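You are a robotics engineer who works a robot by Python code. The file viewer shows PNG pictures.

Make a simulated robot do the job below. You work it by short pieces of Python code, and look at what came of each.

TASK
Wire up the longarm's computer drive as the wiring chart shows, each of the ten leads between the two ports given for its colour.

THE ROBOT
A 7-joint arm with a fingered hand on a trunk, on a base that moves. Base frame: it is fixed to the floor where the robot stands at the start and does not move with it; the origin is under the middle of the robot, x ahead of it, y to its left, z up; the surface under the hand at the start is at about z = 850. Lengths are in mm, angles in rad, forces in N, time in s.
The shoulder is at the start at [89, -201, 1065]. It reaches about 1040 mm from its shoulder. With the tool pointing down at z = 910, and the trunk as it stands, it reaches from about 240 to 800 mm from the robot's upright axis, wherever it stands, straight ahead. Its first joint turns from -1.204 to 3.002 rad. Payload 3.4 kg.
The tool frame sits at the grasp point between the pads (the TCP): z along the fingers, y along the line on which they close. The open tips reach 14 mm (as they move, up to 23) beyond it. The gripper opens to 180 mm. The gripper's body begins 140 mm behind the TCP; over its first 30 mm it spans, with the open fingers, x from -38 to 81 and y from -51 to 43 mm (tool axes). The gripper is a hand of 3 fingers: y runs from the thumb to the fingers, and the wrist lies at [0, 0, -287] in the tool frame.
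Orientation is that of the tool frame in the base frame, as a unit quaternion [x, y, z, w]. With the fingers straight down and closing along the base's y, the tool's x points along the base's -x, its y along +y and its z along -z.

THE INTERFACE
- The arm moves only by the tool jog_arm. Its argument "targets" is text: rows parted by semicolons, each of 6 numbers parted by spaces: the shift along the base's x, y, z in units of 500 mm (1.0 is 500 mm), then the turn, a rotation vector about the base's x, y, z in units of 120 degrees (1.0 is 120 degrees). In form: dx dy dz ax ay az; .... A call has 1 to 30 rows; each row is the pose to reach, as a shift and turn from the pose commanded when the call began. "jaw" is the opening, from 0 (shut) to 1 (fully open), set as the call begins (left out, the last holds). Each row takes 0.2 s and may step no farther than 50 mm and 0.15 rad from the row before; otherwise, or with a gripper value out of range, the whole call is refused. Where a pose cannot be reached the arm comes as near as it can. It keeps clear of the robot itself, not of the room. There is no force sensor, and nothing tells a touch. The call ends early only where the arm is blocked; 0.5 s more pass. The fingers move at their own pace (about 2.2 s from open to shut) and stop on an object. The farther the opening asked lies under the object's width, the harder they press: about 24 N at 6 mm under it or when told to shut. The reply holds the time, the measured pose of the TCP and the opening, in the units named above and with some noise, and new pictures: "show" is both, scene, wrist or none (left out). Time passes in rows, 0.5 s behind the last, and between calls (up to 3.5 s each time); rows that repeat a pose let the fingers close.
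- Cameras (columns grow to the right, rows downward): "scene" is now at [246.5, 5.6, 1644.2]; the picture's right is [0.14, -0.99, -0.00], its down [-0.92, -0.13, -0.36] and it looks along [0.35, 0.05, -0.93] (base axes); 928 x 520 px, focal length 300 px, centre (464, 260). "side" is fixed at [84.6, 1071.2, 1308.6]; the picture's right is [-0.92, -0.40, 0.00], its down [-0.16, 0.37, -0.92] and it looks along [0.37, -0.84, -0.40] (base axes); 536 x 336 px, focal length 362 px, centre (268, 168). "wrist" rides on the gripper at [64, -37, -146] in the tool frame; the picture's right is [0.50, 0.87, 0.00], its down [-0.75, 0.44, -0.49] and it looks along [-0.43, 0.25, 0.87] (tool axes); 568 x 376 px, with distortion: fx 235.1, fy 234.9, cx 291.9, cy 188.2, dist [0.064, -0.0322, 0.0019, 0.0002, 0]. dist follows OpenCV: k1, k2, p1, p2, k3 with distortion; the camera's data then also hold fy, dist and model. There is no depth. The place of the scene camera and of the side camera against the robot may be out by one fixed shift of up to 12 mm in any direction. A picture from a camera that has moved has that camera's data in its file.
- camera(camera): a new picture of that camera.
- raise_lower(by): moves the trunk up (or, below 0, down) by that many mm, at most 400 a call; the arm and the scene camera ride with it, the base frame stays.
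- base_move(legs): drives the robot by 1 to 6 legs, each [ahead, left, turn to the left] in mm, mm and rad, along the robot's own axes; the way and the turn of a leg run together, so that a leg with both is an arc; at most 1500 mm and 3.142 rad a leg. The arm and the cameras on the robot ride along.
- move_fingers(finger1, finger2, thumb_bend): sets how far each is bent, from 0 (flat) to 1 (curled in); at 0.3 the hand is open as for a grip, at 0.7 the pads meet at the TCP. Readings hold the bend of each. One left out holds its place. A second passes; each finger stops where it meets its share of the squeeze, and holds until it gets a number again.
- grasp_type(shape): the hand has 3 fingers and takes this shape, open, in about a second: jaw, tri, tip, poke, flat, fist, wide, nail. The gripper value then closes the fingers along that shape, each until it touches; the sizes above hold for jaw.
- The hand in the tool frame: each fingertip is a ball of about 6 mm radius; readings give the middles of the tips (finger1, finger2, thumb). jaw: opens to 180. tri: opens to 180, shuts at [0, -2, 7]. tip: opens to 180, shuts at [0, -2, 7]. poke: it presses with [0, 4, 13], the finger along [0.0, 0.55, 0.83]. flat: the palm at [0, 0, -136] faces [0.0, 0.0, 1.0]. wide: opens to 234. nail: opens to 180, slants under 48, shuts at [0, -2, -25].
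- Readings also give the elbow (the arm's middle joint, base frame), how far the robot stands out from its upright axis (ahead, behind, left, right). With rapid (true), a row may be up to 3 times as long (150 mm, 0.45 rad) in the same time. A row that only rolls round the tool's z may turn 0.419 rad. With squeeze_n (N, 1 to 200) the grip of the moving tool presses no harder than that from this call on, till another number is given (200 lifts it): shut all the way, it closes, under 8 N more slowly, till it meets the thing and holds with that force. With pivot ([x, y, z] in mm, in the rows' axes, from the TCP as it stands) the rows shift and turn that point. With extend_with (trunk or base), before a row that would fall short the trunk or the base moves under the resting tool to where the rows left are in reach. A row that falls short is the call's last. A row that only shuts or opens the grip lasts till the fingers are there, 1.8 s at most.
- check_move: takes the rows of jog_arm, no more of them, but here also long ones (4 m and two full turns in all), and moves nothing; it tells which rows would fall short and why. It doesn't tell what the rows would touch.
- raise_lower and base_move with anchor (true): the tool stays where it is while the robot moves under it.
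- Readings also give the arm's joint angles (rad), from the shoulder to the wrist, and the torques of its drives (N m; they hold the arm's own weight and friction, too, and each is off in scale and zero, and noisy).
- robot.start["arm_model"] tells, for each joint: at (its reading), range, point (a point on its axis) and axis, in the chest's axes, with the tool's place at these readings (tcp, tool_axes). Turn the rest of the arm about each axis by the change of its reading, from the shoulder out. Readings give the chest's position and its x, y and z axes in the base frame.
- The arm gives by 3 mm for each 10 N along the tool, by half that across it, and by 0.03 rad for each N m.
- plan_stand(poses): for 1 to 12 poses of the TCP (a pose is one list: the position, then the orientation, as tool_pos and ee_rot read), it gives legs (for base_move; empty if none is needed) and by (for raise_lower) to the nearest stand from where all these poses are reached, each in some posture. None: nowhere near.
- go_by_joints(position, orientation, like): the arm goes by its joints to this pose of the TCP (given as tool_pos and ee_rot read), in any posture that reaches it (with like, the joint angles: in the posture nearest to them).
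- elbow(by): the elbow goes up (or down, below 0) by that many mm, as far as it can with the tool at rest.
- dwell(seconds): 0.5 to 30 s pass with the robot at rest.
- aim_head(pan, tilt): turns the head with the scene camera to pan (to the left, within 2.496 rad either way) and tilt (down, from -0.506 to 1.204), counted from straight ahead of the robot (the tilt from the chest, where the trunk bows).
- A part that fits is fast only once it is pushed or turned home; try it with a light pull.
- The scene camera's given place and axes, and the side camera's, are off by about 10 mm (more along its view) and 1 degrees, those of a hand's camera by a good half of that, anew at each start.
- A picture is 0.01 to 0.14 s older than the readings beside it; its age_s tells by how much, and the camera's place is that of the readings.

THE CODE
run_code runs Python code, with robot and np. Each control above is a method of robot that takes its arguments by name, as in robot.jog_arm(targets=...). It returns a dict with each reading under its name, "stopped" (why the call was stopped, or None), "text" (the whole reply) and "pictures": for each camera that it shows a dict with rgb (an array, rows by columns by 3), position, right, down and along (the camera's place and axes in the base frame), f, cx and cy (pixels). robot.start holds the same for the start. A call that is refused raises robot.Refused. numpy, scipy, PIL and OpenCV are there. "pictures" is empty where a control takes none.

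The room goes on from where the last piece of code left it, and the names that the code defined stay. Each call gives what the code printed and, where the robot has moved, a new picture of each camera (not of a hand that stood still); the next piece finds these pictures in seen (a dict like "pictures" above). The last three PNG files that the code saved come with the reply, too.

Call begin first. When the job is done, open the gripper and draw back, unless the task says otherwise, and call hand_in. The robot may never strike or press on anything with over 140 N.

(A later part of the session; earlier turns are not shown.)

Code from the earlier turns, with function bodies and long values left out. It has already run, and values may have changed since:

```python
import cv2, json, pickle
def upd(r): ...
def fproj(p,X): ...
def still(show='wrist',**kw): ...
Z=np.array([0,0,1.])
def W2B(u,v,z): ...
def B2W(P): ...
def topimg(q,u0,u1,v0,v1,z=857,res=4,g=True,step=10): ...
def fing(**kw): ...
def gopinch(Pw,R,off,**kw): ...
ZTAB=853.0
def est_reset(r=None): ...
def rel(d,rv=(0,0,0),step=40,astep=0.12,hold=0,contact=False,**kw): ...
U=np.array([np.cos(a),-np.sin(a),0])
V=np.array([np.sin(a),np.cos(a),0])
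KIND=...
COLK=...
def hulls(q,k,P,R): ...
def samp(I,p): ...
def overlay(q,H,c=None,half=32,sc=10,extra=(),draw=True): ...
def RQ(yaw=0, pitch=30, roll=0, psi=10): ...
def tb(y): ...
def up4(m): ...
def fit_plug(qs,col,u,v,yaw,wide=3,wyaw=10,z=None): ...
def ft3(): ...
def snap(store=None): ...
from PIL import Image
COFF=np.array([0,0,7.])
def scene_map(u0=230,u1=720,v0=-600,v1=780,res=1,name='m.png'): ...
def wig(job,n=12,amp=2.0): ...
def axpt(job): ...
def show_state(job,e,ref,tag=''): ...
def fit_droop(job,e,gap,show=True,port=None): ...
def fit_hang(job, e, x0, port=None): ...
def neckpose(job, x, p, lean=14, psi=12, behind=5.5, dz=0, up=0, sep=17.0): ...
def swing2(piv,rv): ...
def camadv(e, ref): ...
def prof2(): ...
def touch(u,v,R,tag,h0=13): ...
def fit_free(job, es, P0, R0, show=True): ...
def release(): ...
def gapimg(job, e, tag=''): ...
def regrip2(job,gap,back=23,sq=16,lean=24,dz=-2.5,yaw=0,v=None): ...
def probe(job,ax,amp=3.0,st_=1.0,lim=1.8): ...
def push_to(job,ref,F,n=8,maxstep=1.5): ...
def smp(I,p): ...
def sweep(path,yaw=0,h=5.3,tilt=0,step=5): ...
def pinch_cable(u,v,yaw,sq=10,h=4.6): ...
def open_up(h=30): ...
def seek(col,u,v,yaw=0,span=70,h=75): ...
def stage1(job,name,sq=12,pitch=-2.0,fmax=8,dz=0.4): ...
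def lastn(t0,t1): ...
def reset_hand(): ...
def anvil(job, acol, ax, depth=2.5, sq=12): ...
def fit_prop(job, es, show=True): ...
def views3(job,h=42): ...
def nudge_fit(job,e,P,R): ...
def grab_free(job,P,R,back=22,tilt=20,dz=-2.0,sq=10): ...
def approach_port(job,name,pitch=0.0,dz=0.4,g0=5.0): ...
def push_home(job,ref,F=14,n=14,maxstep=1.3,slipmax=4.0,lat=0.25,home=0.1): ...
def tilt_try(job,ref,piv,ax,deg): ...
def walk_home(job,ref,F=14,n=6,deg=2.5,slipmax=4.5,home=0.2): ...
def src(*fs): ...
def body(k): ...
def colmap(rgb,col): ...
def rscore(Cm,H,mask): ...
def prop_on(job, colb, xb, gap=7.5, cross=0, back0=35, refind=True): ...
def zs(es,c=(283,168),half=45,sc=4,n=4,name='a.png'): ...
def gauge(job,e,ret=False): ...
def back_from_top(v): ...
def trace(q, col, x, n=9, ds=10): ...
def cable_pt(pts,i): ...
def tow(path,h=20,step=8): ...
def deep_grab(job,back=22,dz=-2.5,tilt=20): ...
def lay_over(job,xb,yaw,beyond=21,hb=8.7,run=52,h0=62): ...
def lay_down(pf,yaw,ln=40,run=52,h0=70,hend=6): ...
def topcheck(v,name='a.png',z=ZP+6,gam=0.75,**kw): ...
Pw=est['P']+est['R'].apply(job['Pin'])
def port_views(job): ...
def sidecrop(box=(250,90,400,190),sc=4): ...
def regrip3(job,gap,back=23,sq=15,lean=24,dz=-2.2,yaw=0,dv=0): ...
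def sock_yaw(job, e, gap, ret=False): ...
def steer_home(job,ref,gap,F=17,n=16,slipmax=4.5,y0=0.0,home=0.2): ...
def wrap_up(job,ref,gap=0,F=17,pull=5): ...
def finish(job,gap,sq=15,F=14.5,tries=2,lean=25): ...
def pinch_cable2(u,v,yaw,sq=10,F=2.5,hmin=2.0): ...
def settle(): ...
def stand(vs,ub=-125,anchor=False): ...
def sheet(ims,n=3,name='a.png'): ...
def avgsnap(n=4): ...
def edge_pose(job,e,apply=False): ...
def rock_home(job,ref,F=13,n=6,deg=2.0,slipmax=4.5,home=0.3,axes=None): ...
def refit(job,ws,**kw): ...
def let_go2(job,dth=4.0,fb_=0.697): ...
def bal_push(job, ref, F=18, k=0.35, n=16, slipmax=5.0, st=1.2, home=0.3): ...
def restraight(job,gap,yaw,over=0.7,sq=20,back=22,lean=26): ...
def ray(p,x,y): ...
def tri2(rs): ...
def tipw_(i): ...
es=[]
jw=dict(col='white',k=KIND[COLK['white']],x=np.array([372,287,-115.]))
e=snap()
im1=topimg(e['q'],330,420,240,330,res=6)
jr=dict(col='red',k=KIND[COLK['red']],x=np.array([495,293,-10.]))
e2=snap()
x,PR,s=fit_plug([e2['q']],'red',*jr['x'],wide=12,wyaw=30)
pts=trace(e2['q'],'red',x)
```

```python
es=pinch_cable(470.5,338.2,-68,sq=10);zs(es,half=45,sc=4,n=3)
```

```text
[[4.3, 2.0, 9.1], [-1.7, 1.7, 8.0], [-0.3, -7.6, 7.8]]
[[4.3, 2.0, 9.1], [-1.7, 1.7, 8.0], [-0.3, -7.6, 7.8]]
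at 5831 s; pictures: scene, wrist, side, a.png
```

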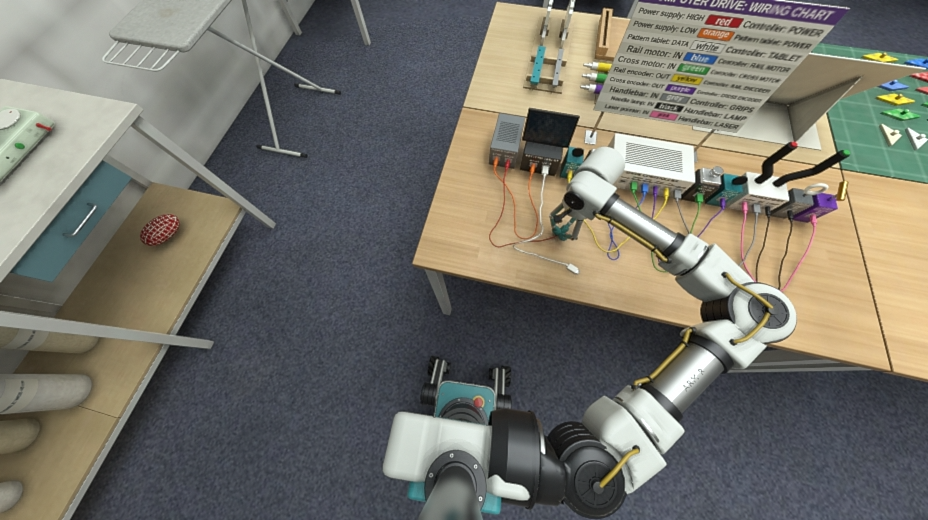

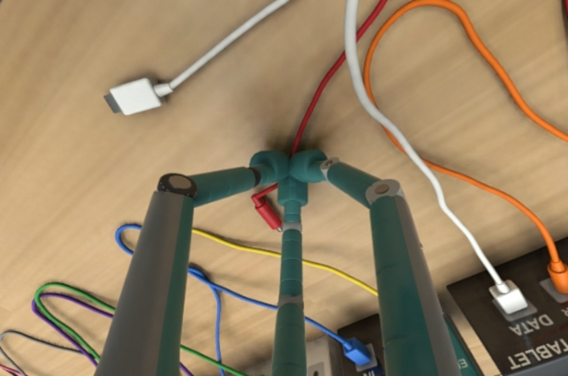

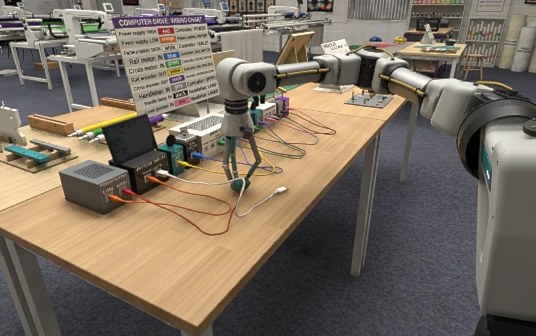

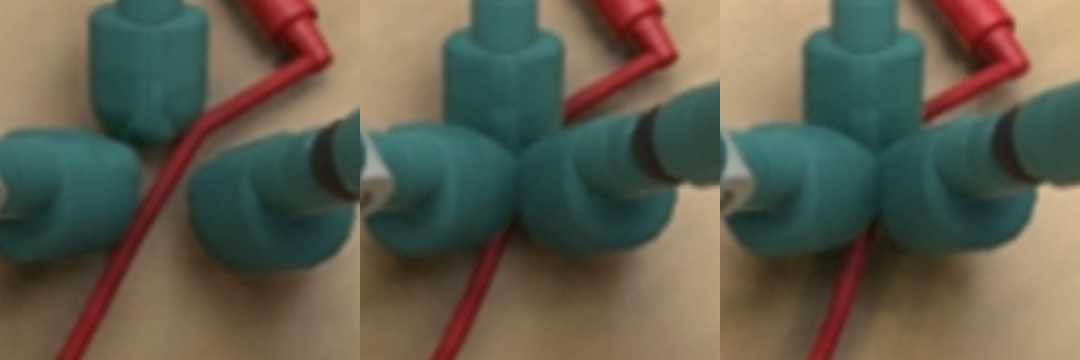

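```python
job=jr
tow([(468,335,-65)],h=45);e=tow([(455,320,-55),(425,300,-40)],h=74,step=10);print(ft3())
s=lay_over(job,jw['x'][:2],-24,h0=72,beyond=21,run=46)
```

```text
[[4.3, 2.0, 9.1], [-1.7, 1.7, 8.0], [-0.3, -7.6, 7.8]]
lies at [384.1 265.6   7.5] 0.48
at 5851 s; pictures: scene, wrist, side, b.png
```

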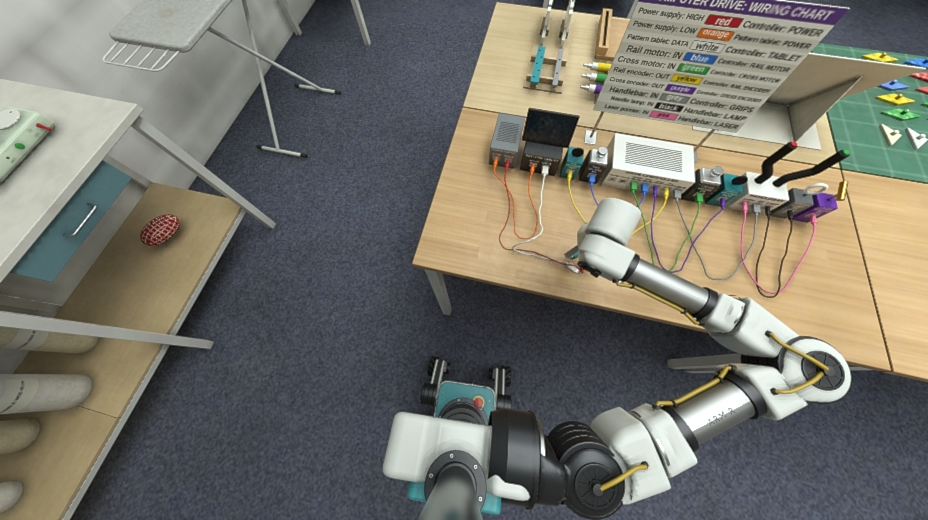

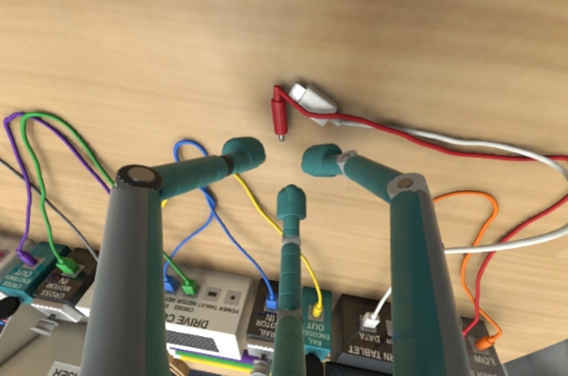

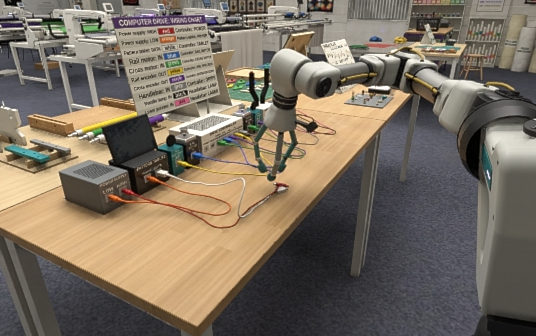

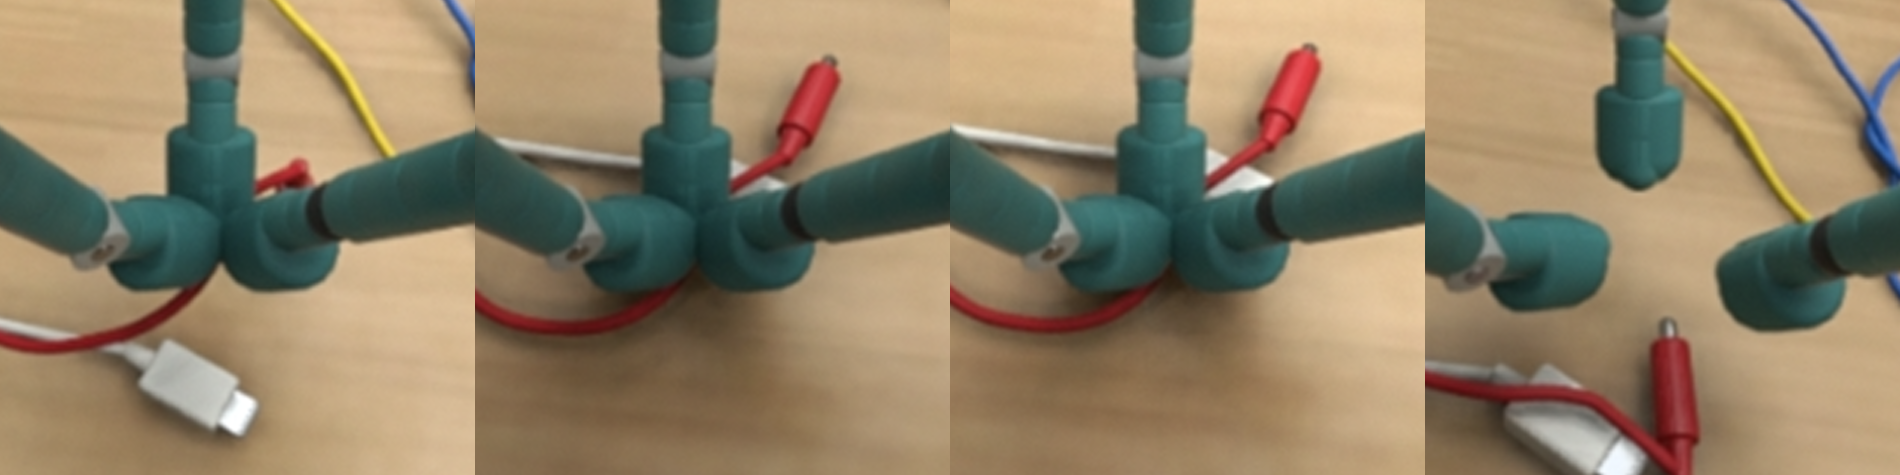

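```python
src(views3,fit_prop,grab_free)
es=views3(job);P,R=fit_prop(job,es,show=False);ims=[overlay(e['q'],hulls(e['q'],job['k'],P,R),half=50,sc=5) for e in es]
print('rear height',(P+R.apply([-21.5,0,0]))[2]-ZTAB);sheet(ims,3)
```

```text
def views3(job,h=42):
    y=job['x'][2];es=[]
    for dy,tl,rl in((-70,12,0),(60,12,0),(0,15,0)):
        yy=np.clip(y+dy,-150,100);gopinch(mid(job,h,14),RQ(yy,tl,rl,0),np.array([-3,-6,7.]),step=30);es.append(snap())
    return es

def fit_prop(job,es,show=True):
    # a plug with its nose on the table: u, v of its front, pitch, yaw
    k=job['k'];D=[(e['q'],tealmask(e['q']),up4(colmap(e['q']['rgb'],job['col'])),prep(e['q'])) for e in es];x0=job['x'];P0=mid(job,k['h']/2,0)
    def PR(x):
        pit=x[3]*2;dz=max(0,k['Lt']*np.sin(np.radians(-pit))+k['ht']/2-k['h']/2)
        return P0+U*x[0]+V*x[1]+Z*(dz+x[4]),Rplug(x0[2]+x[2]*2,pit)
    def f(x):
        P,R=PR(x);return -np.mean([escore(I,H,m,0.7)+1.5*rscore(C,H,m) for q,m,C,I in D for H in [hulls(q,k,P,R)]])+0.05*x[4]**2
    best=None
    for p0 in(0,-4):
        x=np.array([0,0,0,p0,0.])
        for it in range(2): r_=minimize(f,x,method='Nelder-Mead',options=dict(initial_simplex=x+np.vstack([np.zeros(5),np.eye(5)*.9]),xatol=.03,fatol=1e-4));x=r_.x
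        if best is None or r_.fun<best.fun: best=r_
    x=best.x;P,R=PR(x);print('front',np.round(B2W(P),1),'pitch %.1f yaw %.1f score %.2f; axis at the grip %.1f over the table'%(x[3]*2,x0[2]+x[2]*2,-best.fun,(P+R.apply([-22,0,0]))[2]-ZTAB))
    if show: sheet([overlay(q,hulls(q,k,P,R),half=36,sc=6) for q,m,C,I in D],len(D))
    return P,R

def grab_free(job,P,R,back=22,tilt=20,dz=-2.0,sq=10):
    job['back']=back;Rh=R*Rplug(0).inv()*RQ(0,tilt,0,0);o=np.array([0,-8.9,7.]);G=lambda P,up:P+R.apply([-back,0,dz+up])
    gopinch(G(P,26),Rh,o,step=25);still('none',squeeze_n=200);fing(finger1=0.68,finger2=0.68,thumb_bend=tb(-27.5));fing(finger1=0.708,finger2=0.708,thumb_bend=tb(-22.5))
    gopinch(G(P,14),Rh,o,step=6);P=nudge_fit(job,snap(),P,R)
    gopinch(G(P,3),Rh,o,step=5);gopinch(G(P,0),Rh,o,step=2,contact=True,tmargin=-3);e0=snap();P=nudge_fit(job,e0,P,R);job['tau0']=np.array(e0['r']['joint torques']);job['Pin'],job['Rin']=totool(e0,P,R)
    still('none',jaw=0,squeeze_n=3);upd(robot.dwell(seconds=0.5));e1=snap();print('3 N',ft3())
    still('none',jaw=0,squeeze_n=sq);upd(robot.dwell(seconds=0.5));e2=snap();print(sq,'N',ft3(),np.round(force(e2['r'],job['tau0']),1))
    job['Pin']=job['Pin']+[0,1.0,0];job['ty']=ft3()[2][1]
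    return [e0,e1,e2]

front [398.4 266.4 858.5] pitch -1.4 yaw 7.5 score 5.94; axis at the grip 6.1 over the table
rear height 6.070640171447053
at 5861 s; pictures: scene, wrist, side, a.png
```

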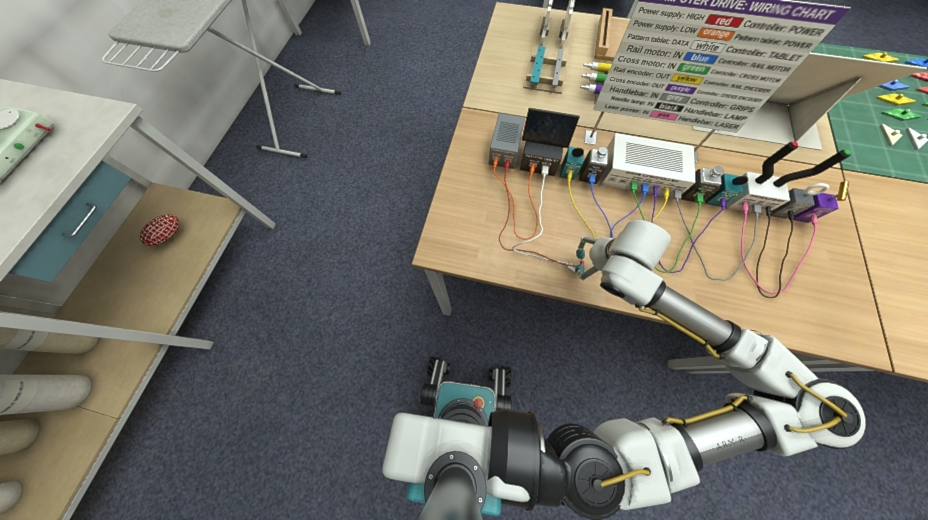

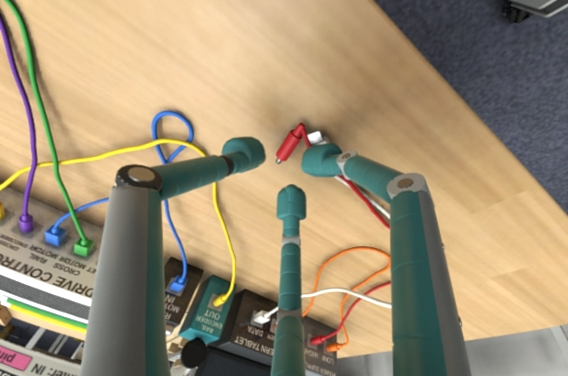

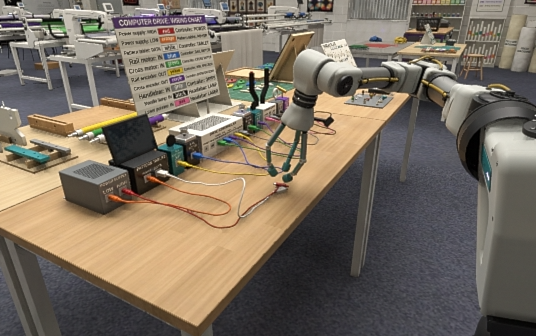

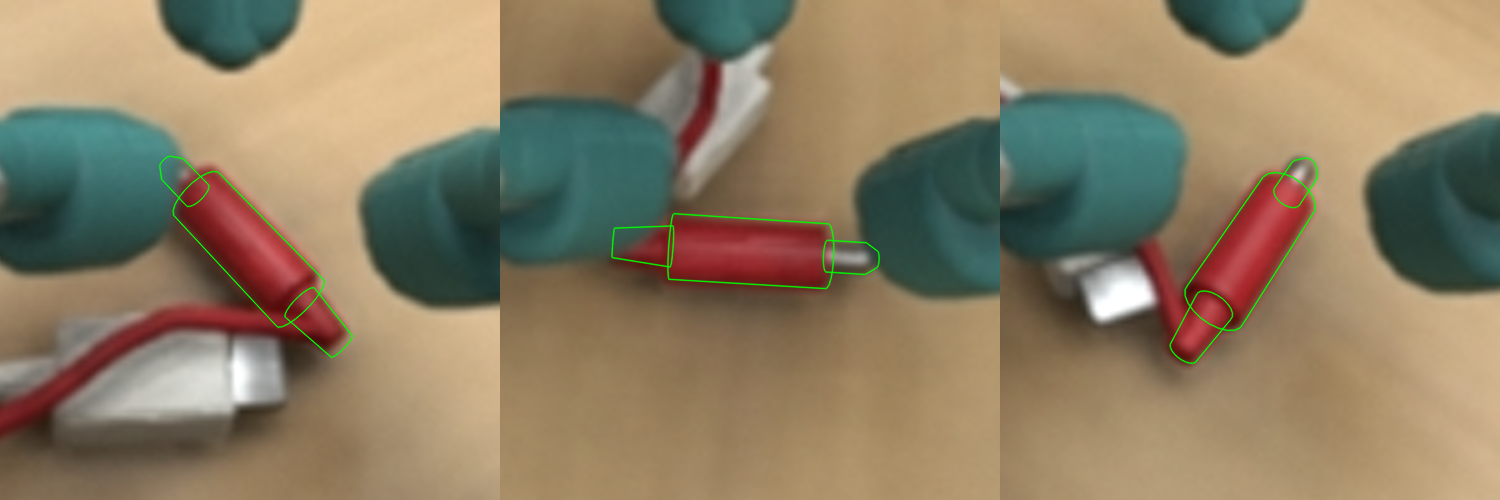

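```python
gopinch(W2B(425,335,ZTAB+70),RQ(-10,0,0,0),np.array([-3,-6,7.]),step=30);e=snap()
Image.fromarray(topimg(e['q'],330,440,240,480,z=ZTAB+4,res=5)).save('a.png');scene_map(280,720,150,650,res=1.8)
```

```text
at 5862 s; pictures: scene, wrist, side, a.png, m.png
```

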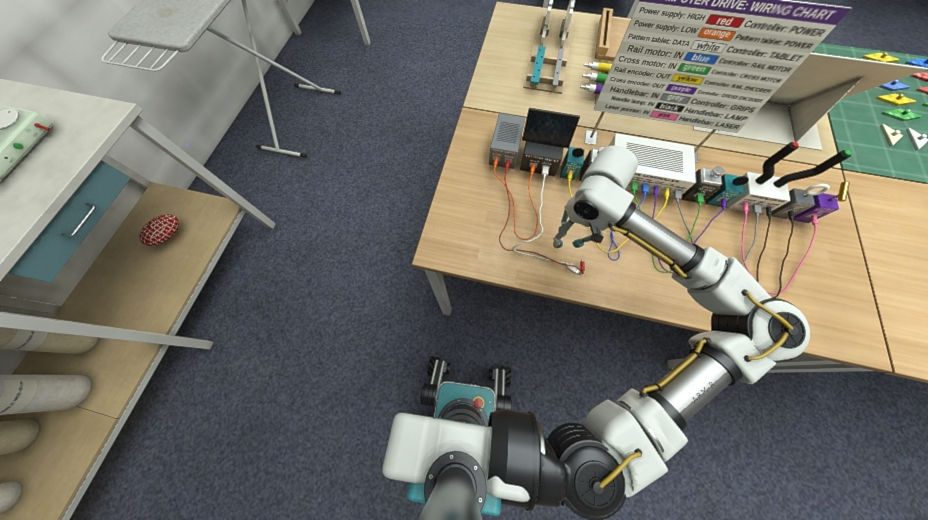

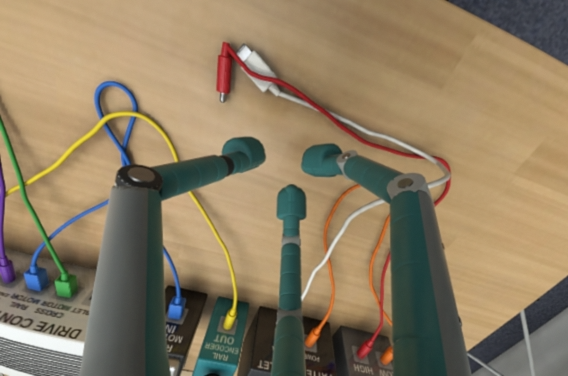

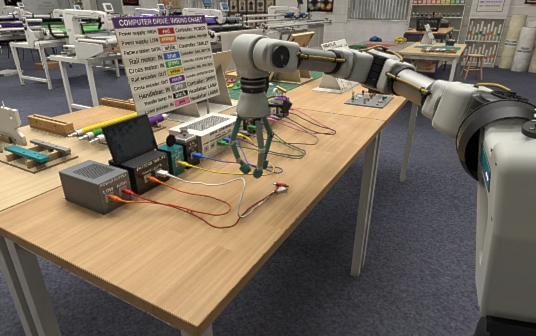

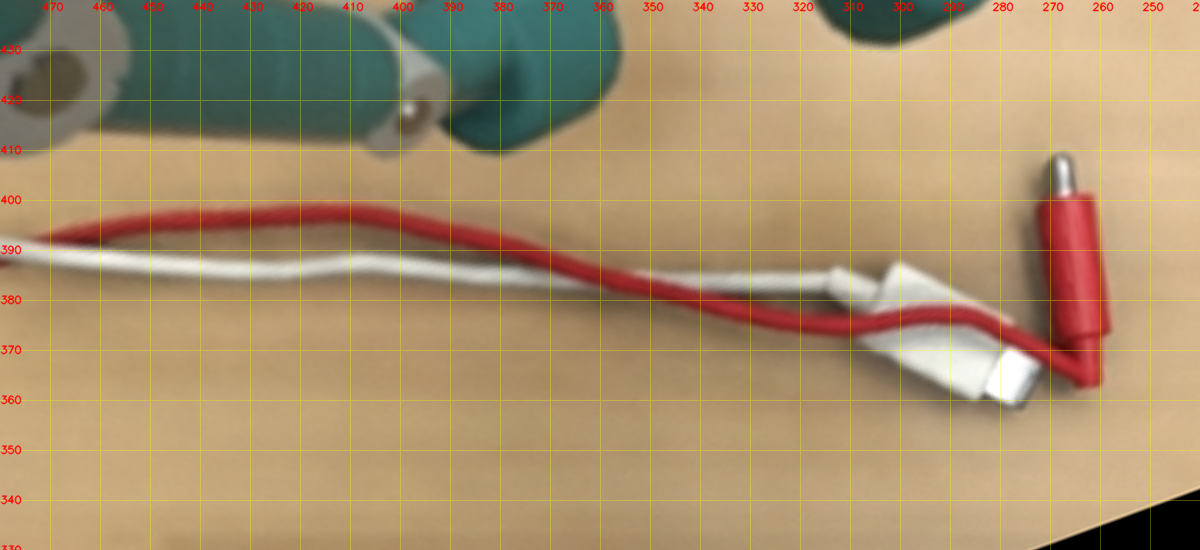

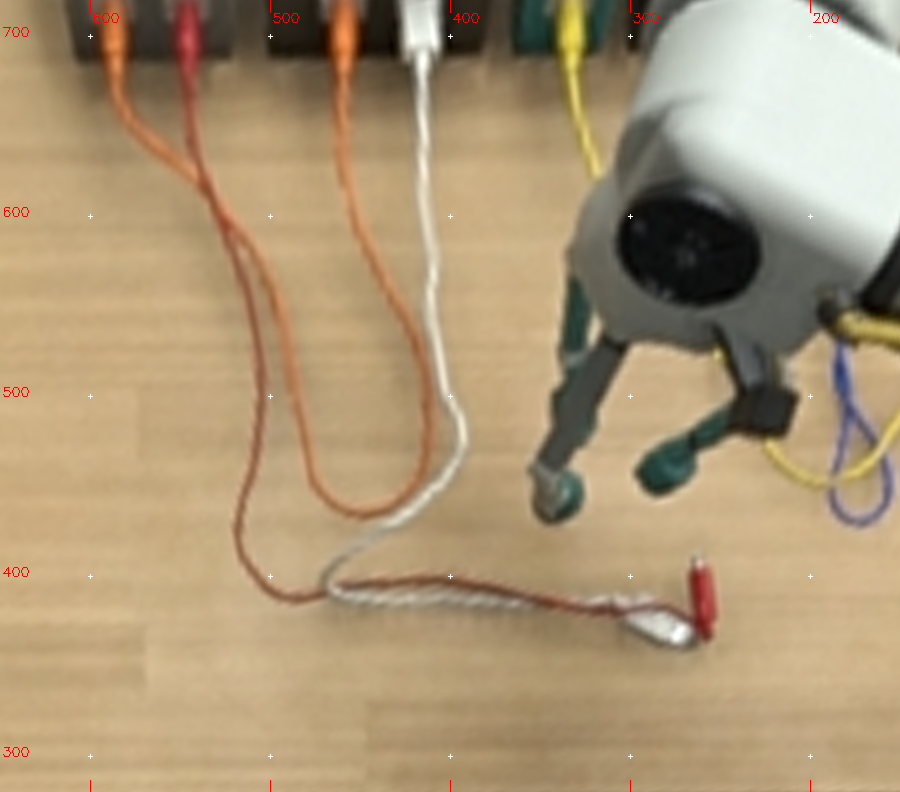

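```python
ea=e
gopinch(W2B(376,320,ZTAB+42),RQ(-96,0,0,0),np.array([0,-4.5,7.]),step=30);eb=snap()
gopinch(W2B(376,320,ZTAB+42),RQ(-10,0,0,0),np.array([0,-4.5,7.]),step=30);ec=snap()
gopinch(W2B(376,320,ZTAB+42),RQ(-150,0,0,0),np.array([0,-4.5,7.]),step=30);ed=snap()
def cable_uz(es,col,v,u0,u1,z0=0,z1=16):
    uu,zz=np.meshgrid(np.arange(u0,u1,.25),np.arange(z0,z1,.25),indexing='ij');P=uu[...,None]*U+v*V+(ZTAB+zz[...,None])*Z
    sc=0
    for e_ in es:
        C=cv2.GaussianBlur(up4(colmap(e_['q']['rgb'],col)).astype(np.float32),(0,0),6);sc=sc+samp(C,fproj(e_['q'],P.reshape(-1,3))).reshape(uu.shape)
    i=np.unravel_index(np.argmax(sc),sc.shape);return uu[i],zz[i],round(float(sc[i]),2)
for v in (300,310,320,330,340): print(v,cable_uz([ea,eb,ec,ed],'red',v,365,395))
sheet([topimg(x['q'],345,405,270,350,z=ZTAB+8,res=6) for x in (eb,ec,ed)],3)
```

```text
300 (np.float64(374.5), np.float64(15.75), 1.34)
310 (np.float64(373.75), np.float64(15.75), 2.29)
320 (np.float64(374.5), np.float64(15.75), 2.74)
330 (np.float64(376.75), np.float64(12.75), 2.47)
340 (np.float64(379.5), np.float64(10.0), 1.91)
at 5874 s; pictures: scene, wrist, side, a.png
```

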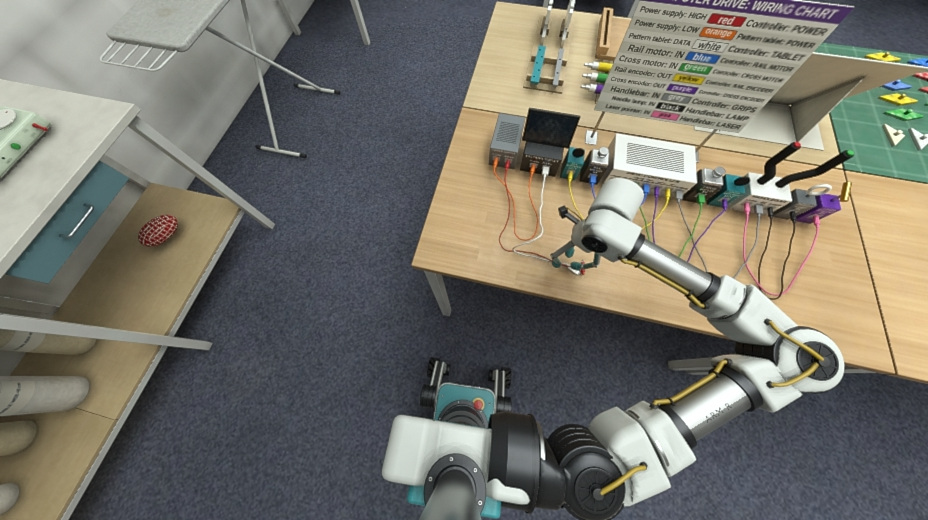

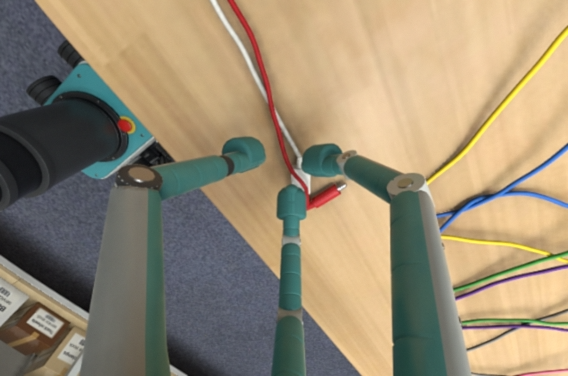

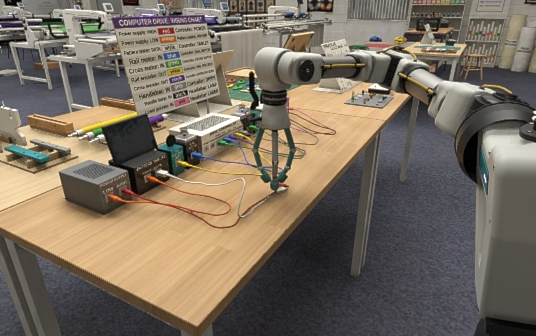

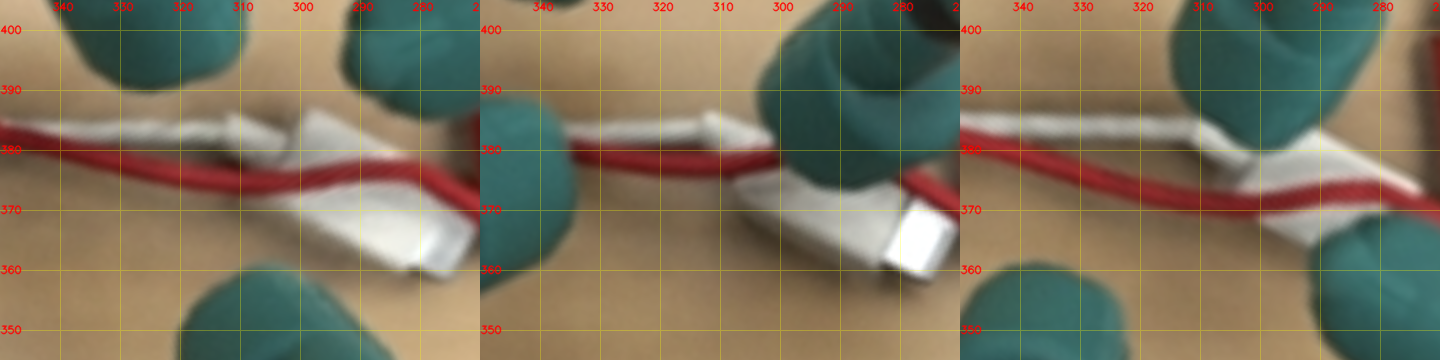

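```python
for v in (275,285,295,300,305,310,315,320,330,340): print(v,cable_uz([ea,eb,ec,ed],'red',v,360,395,0,30),cable_uz([ea,ed],'red',v,360,395,0,30))
```

```text
275 (np.float64(370.5), np.float64(15.0), 2.62) (np.float64(391.0), np.float64(29.75), 1.93)
285 (np.float64(374.75), np.float64(16.25), 1.89) (np.float64(374.5), np.float64(14.75), 1.29)
295 (np.float64(375.25), np.float64(19.5), 1.59) (np.float64(375.25), np.float64(19.25), 1.21)
300 (np.float64(374.5), np.float64(19.75), 1.49) (np.float64(374.75), np.float64(20.5), 1.09)
305 (np.float64(373.75), np.float64(18.5), 1.84) (np.float64(373.75), np.float64(18.5), 1.15)
310 (np.float64(373.5), np.float64(18.5), 2.4) (np.float64(373.5), np.float64(18.25), 1.33)
315 (np.float64(373.75), np.float64(17.75), 2.65) (np.float64(373.75), np.float64(16.25), 1.43)
320 (np.float64(374.5), np.float64(16.25), 2.74) (np.float64(374.25), np.float64(14.0), 1.52)
330 (np.float64(376.75), np.float64(12.75), 2.47) (np.float64(376.5), np.float64(11.25), 1.59)
340 (np.float64(379.5), np.float64(10.0), 1.91) (np.float64(379.25), np.float64(8.0), 1.54)
at 5874 s; pictures: none, as the robot has not moved
```

```python
gopinch(W2B(385,268,ZTAB+45),RQ(-24,30,0,0),np.array([0,-4.5,7.]),step=30);ee=snap()
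gopinch(W2B(385,300,ZTAB+50),RQ(60,25,0,0),np.array([0,-4.5,7.]),step=30);ef=snap()
Pw=W2B(371,290,ZTAB+8)
sheet([overlay(x['q'],[],c=tuple(fproj(x['q'],Pw[None])[0]),half=45,sc=5,draw=False) for x in (ea,eb,ec,ed,ee,ef)],3)
```

```text
Traceback (most recent call last):
  File "code476", line 1, in <module>
    gopinch(W2B(385,268,ZTAB+45),RQ(-24,30,0,0),np.array([0,-4.5,7.]),step=30);ee=snap()
    ~~~~~~~^^^^^^^^^^^^^^^^^^^^^^^^^^^^^^^^^^^^^^^^^^^^^^^^^^^^^^^^^^^^^^^^^^^
  File "code20", line 6, in gopinch
    return safe(np.array(Pw)-R.apply(off),R,**kw)
  File "code53", line 48, in safe
    if 'every row is in reach' not in t: raise RuntimeError('unreachable: '+t)
                                         ^^^^^^^^^^^^^^^^^^^^^^^^^^^^^^^^^^^^^
RuntimeError: unreachable: would fall short: row 1 (row 1: joint 4, 6 at its end (1 is at the shoulder); short by 3.0 mm and 0.157 rad; another posture of the arm reaches the last pose; with extend_with the robot looks for a place from which the rows are in reach)
fingertips at the last pose, as now bent (base frame): [[405.0, 247.0, 891.0], [425.0, 236.0, 904.0], [397.0, 209.0, 897.0]]
at 5874 s; pictures: scene, wrist, side
```

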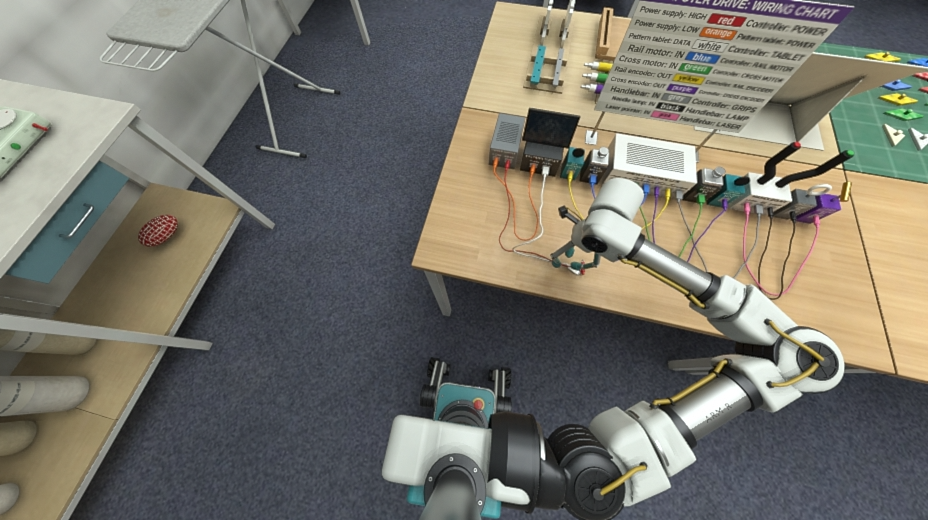

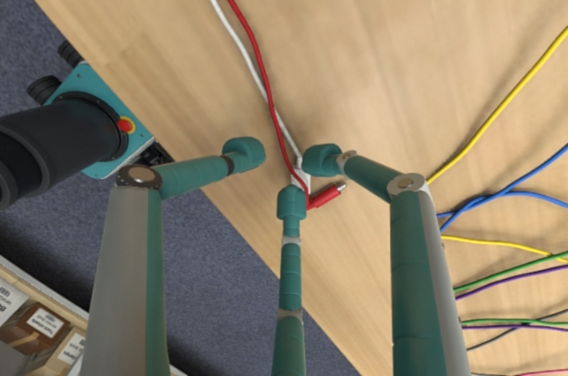

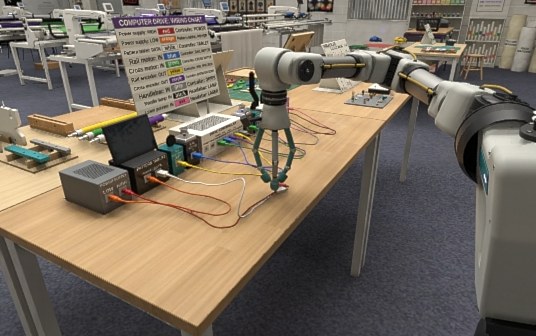

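```python
gopinch(W2B(372,250,ZTAB+48),RQ(-96,8,0,0),np.array([0,-4.5,7.]),step=30);ee=snap()
gopinch(W2B(400,290,ZTAB+45),RQ(0,5,0,0),np.array([0,-4.5,7.]),step=30);ef=snap()
Pw=W2B(371,290,ZTAB+8)
sheet([overlay(x['q'],[],c=tuple(fproj(x['q'],Pw[None])[0]),half=45,sc=5,draw=False) for x in (ea,eb,ec,ed,ee,ef)],3)
```

```text
at 5880 s; pictures: scene, wrist, side, a.png
```

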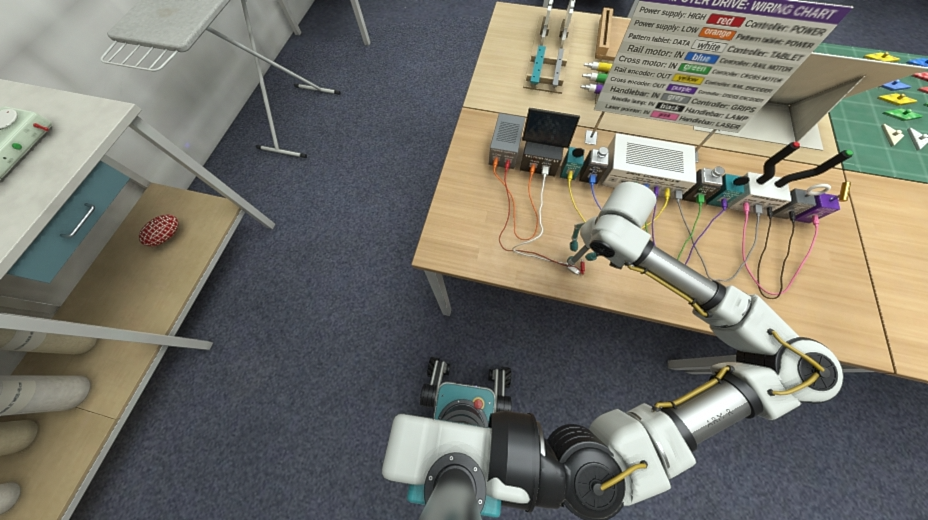

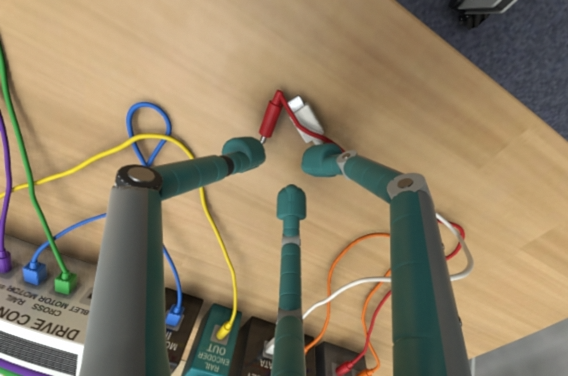

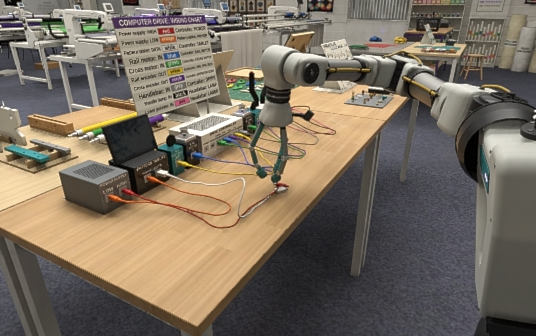

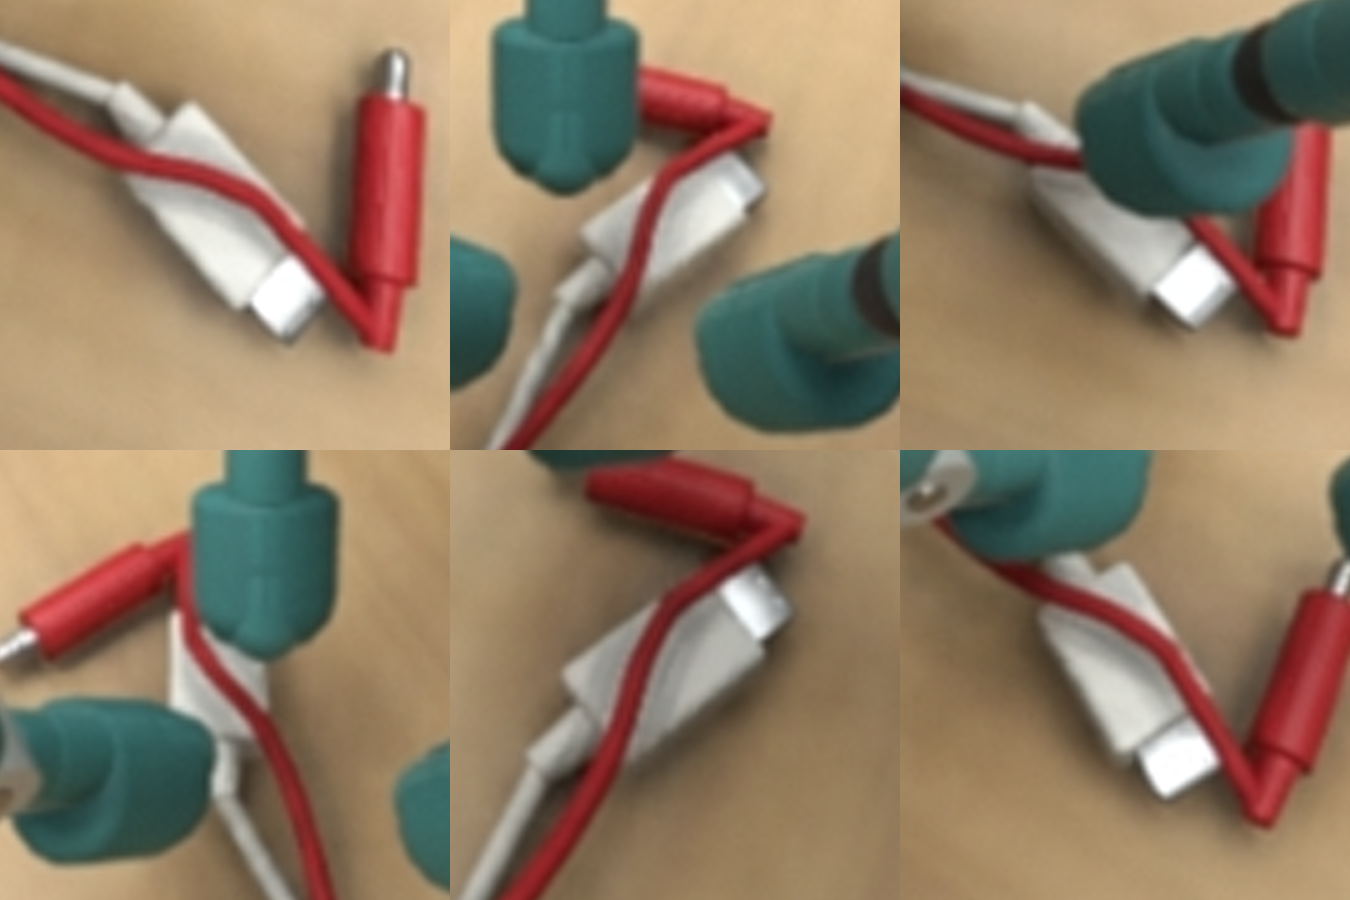

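```python
gopinch(W2B(376,301,ZTAB+55),RQ(-90,0,0,0),np.array([0,-4.5,7.]),step=30)
def pinch_air(u,v,yaw,h,sq=10):
    R=RQ(yaw,0,0,0);o=np.array([0,-4.5,7.]);gopinch(W2B(u,v,ZTAB+h+26),R,o,step=25)
    still('none',squeeze_n=200);fing(finger1=0.68,finger2=0.68,thumb_bend=0.62);fing(finger1=0.695,finger2=0.695,thumb_bend=tb(-16))
    gopinch(W2B(u,v,ZTAB+h+6),R,o,step=8);gopinch(W2B(u,v,ZTAB+h),R,o,step=3,contact=True);e0=snap()
    still('none',jaw=0,squeeze_n=sq);upd(robot.dwell(seconds=0.5));e1=snap();print(ft3())
    rel(Z*10,step=3,contact=True);e2=snap();print(ft3());return [e0,e1,e2]
es=pinch_air(374.3,302,-90,20.5);zs(es,half=45,sc=4,n=3)
```

```text
[[2.8, 3.1, 9.4], [-3.0, 2.9, 9.3], [-0.2, -4.2, 7.9]]
[[3.9, 2.7, 8.3], [-3.2, 4.2, 8.3], [-0.5, -4.0, 7.4]]
at 5893 s; pictures: scene, wrist, side, a.png
```

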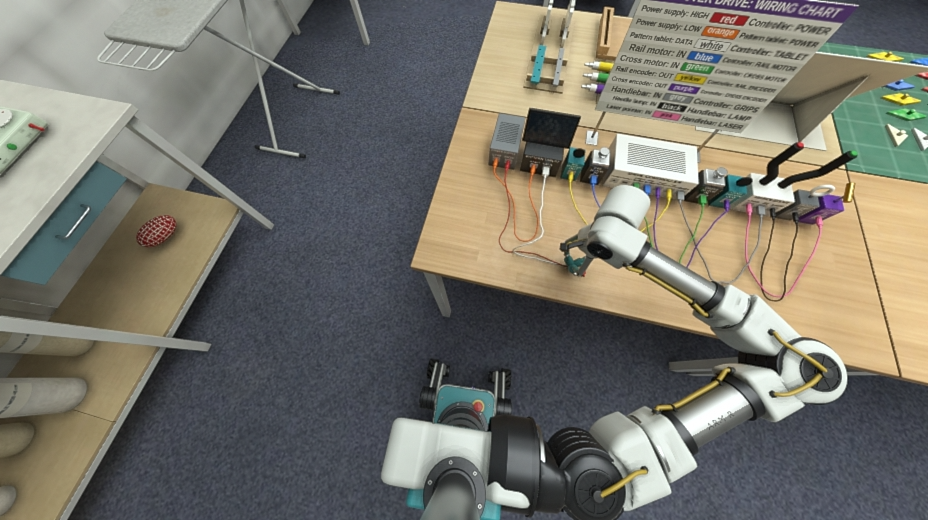

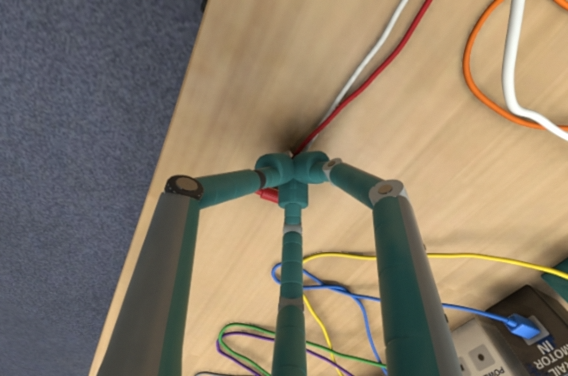

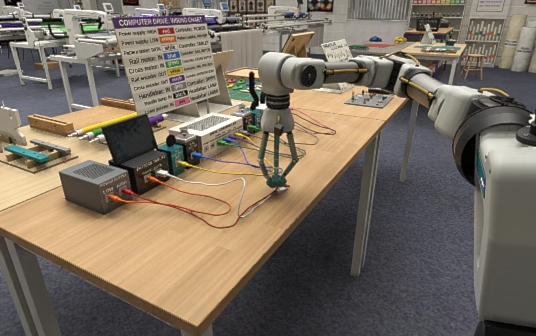

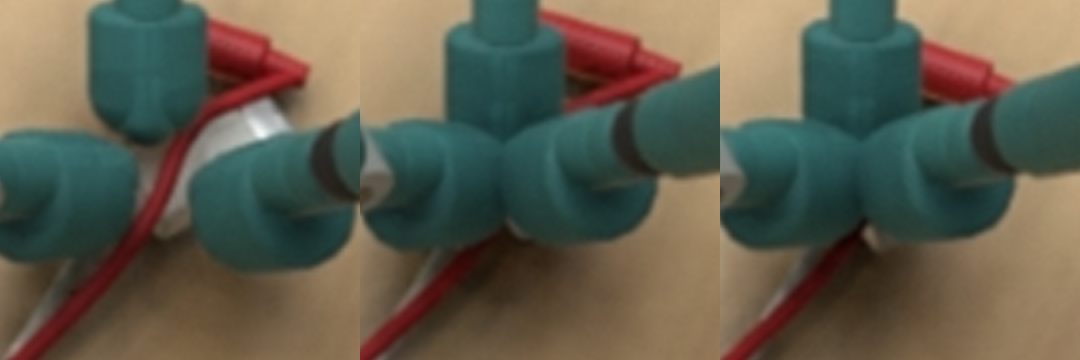

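```python
still('none',squeeze_n=200);fing(finger1=0.665,finger2=0.665,thumb_bend=0.6)
o=np.array([0,-4.5,7.])
gopinch(W2B(400,290,ZTAB+45),RQ(0,5,0,0),o,step=30);e1=snap()
gopinch(W2B(372,310,ZTAB+45),RQ(-150,0,0,0),o,step=30);e2=snap()
gopinch(W2B(372,255,ZTAB+48),RQ(-96,8,0,0),o,step=30);e3=snap()
for v in (275,285,295,300,305,310,315,320,330,340): print(v,[float(a) for a in cable_uz([e1,e2,e3],'red',v,360,395,0,30)])
sheet([overlay(x['q'],[],c=tuple(fproj(x['q'],Pw[None])[0]),half=45,sc=5,draw=False) for x in (e1,e2,e3)],3)
```

```text
275 [369.75, 17.25, 2.04]
285 [375.5, 19.25, 1.58]
295 [377.75, 15.5, 1.05]
300 [376.75, 18.75, 1.29]
305 [376.75, 15.5, 1.22]
310 [376.25, 17.25, 1.34]
315 [377.0, 17.75, 1.42]
320 [377.75, 17.25, 1.48]
330 [380.25, 14.75, 1.55]
340 [383.25, 15.0, 1.57]
at 5906 s; pictures: scene, wrist, side, a.png
```

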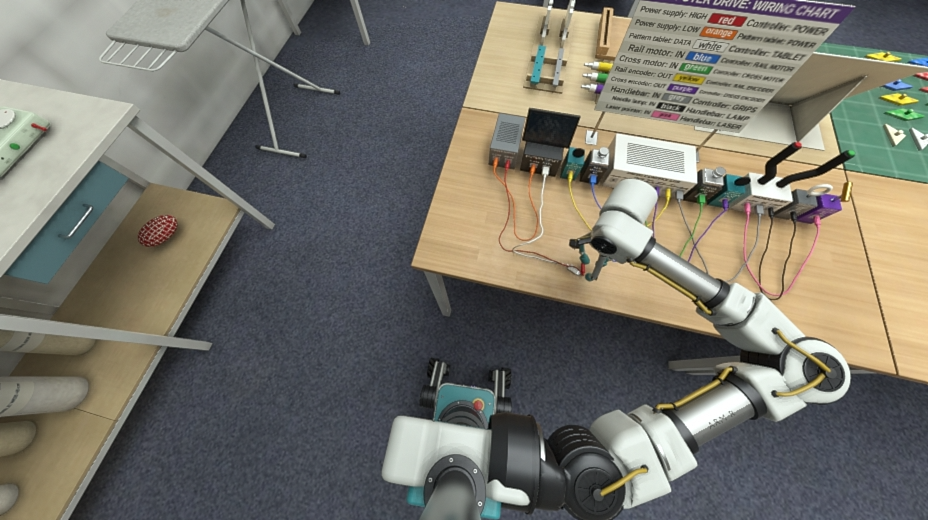

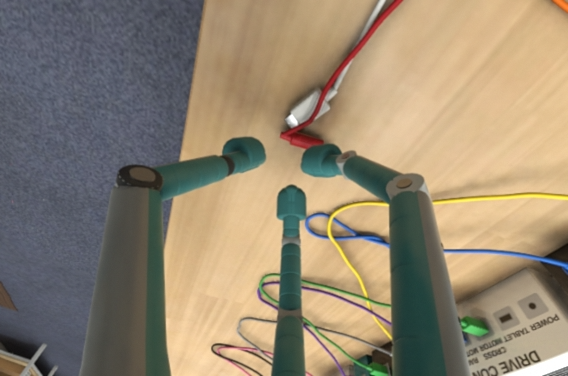

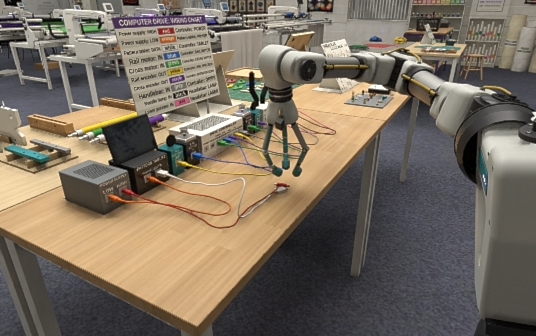

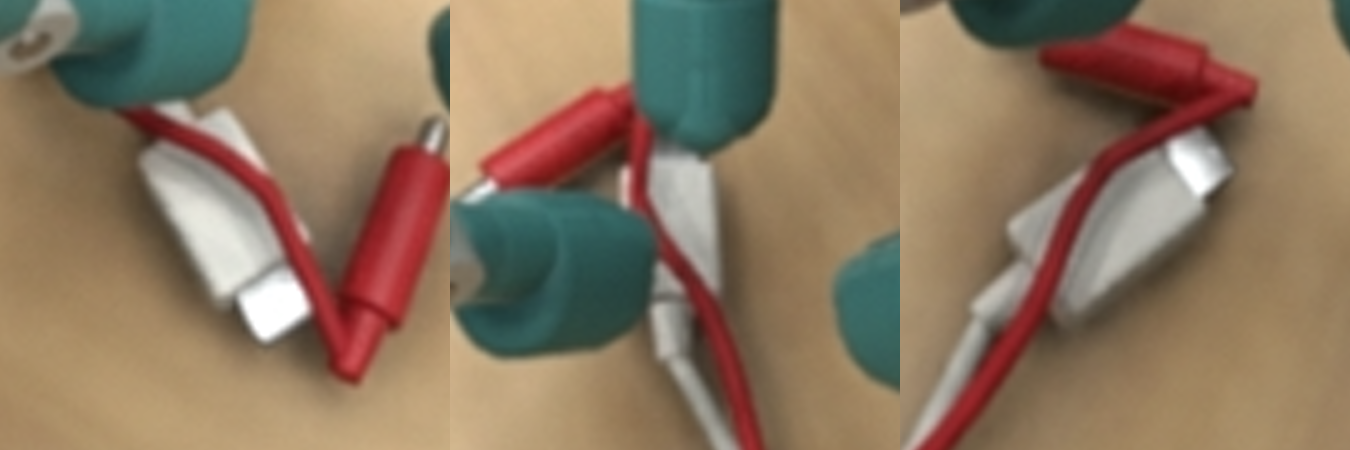

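```python
es=pinch_air(376.3,304,-92,14.2);zs(es,half=45,sc=4,n=3)
```

```text
[[3.3, -0.1, 7.5], [-2.4, 0.7, 7.0], [-0.2, -11.7, 7.5]]
[[3.3, -0.1, 7.5], [-2.4, 0.7, 7.0], [-0.2, -11.7, 7.5]]
at 5916 s; pictures: scene, wrist, side, a.png
```

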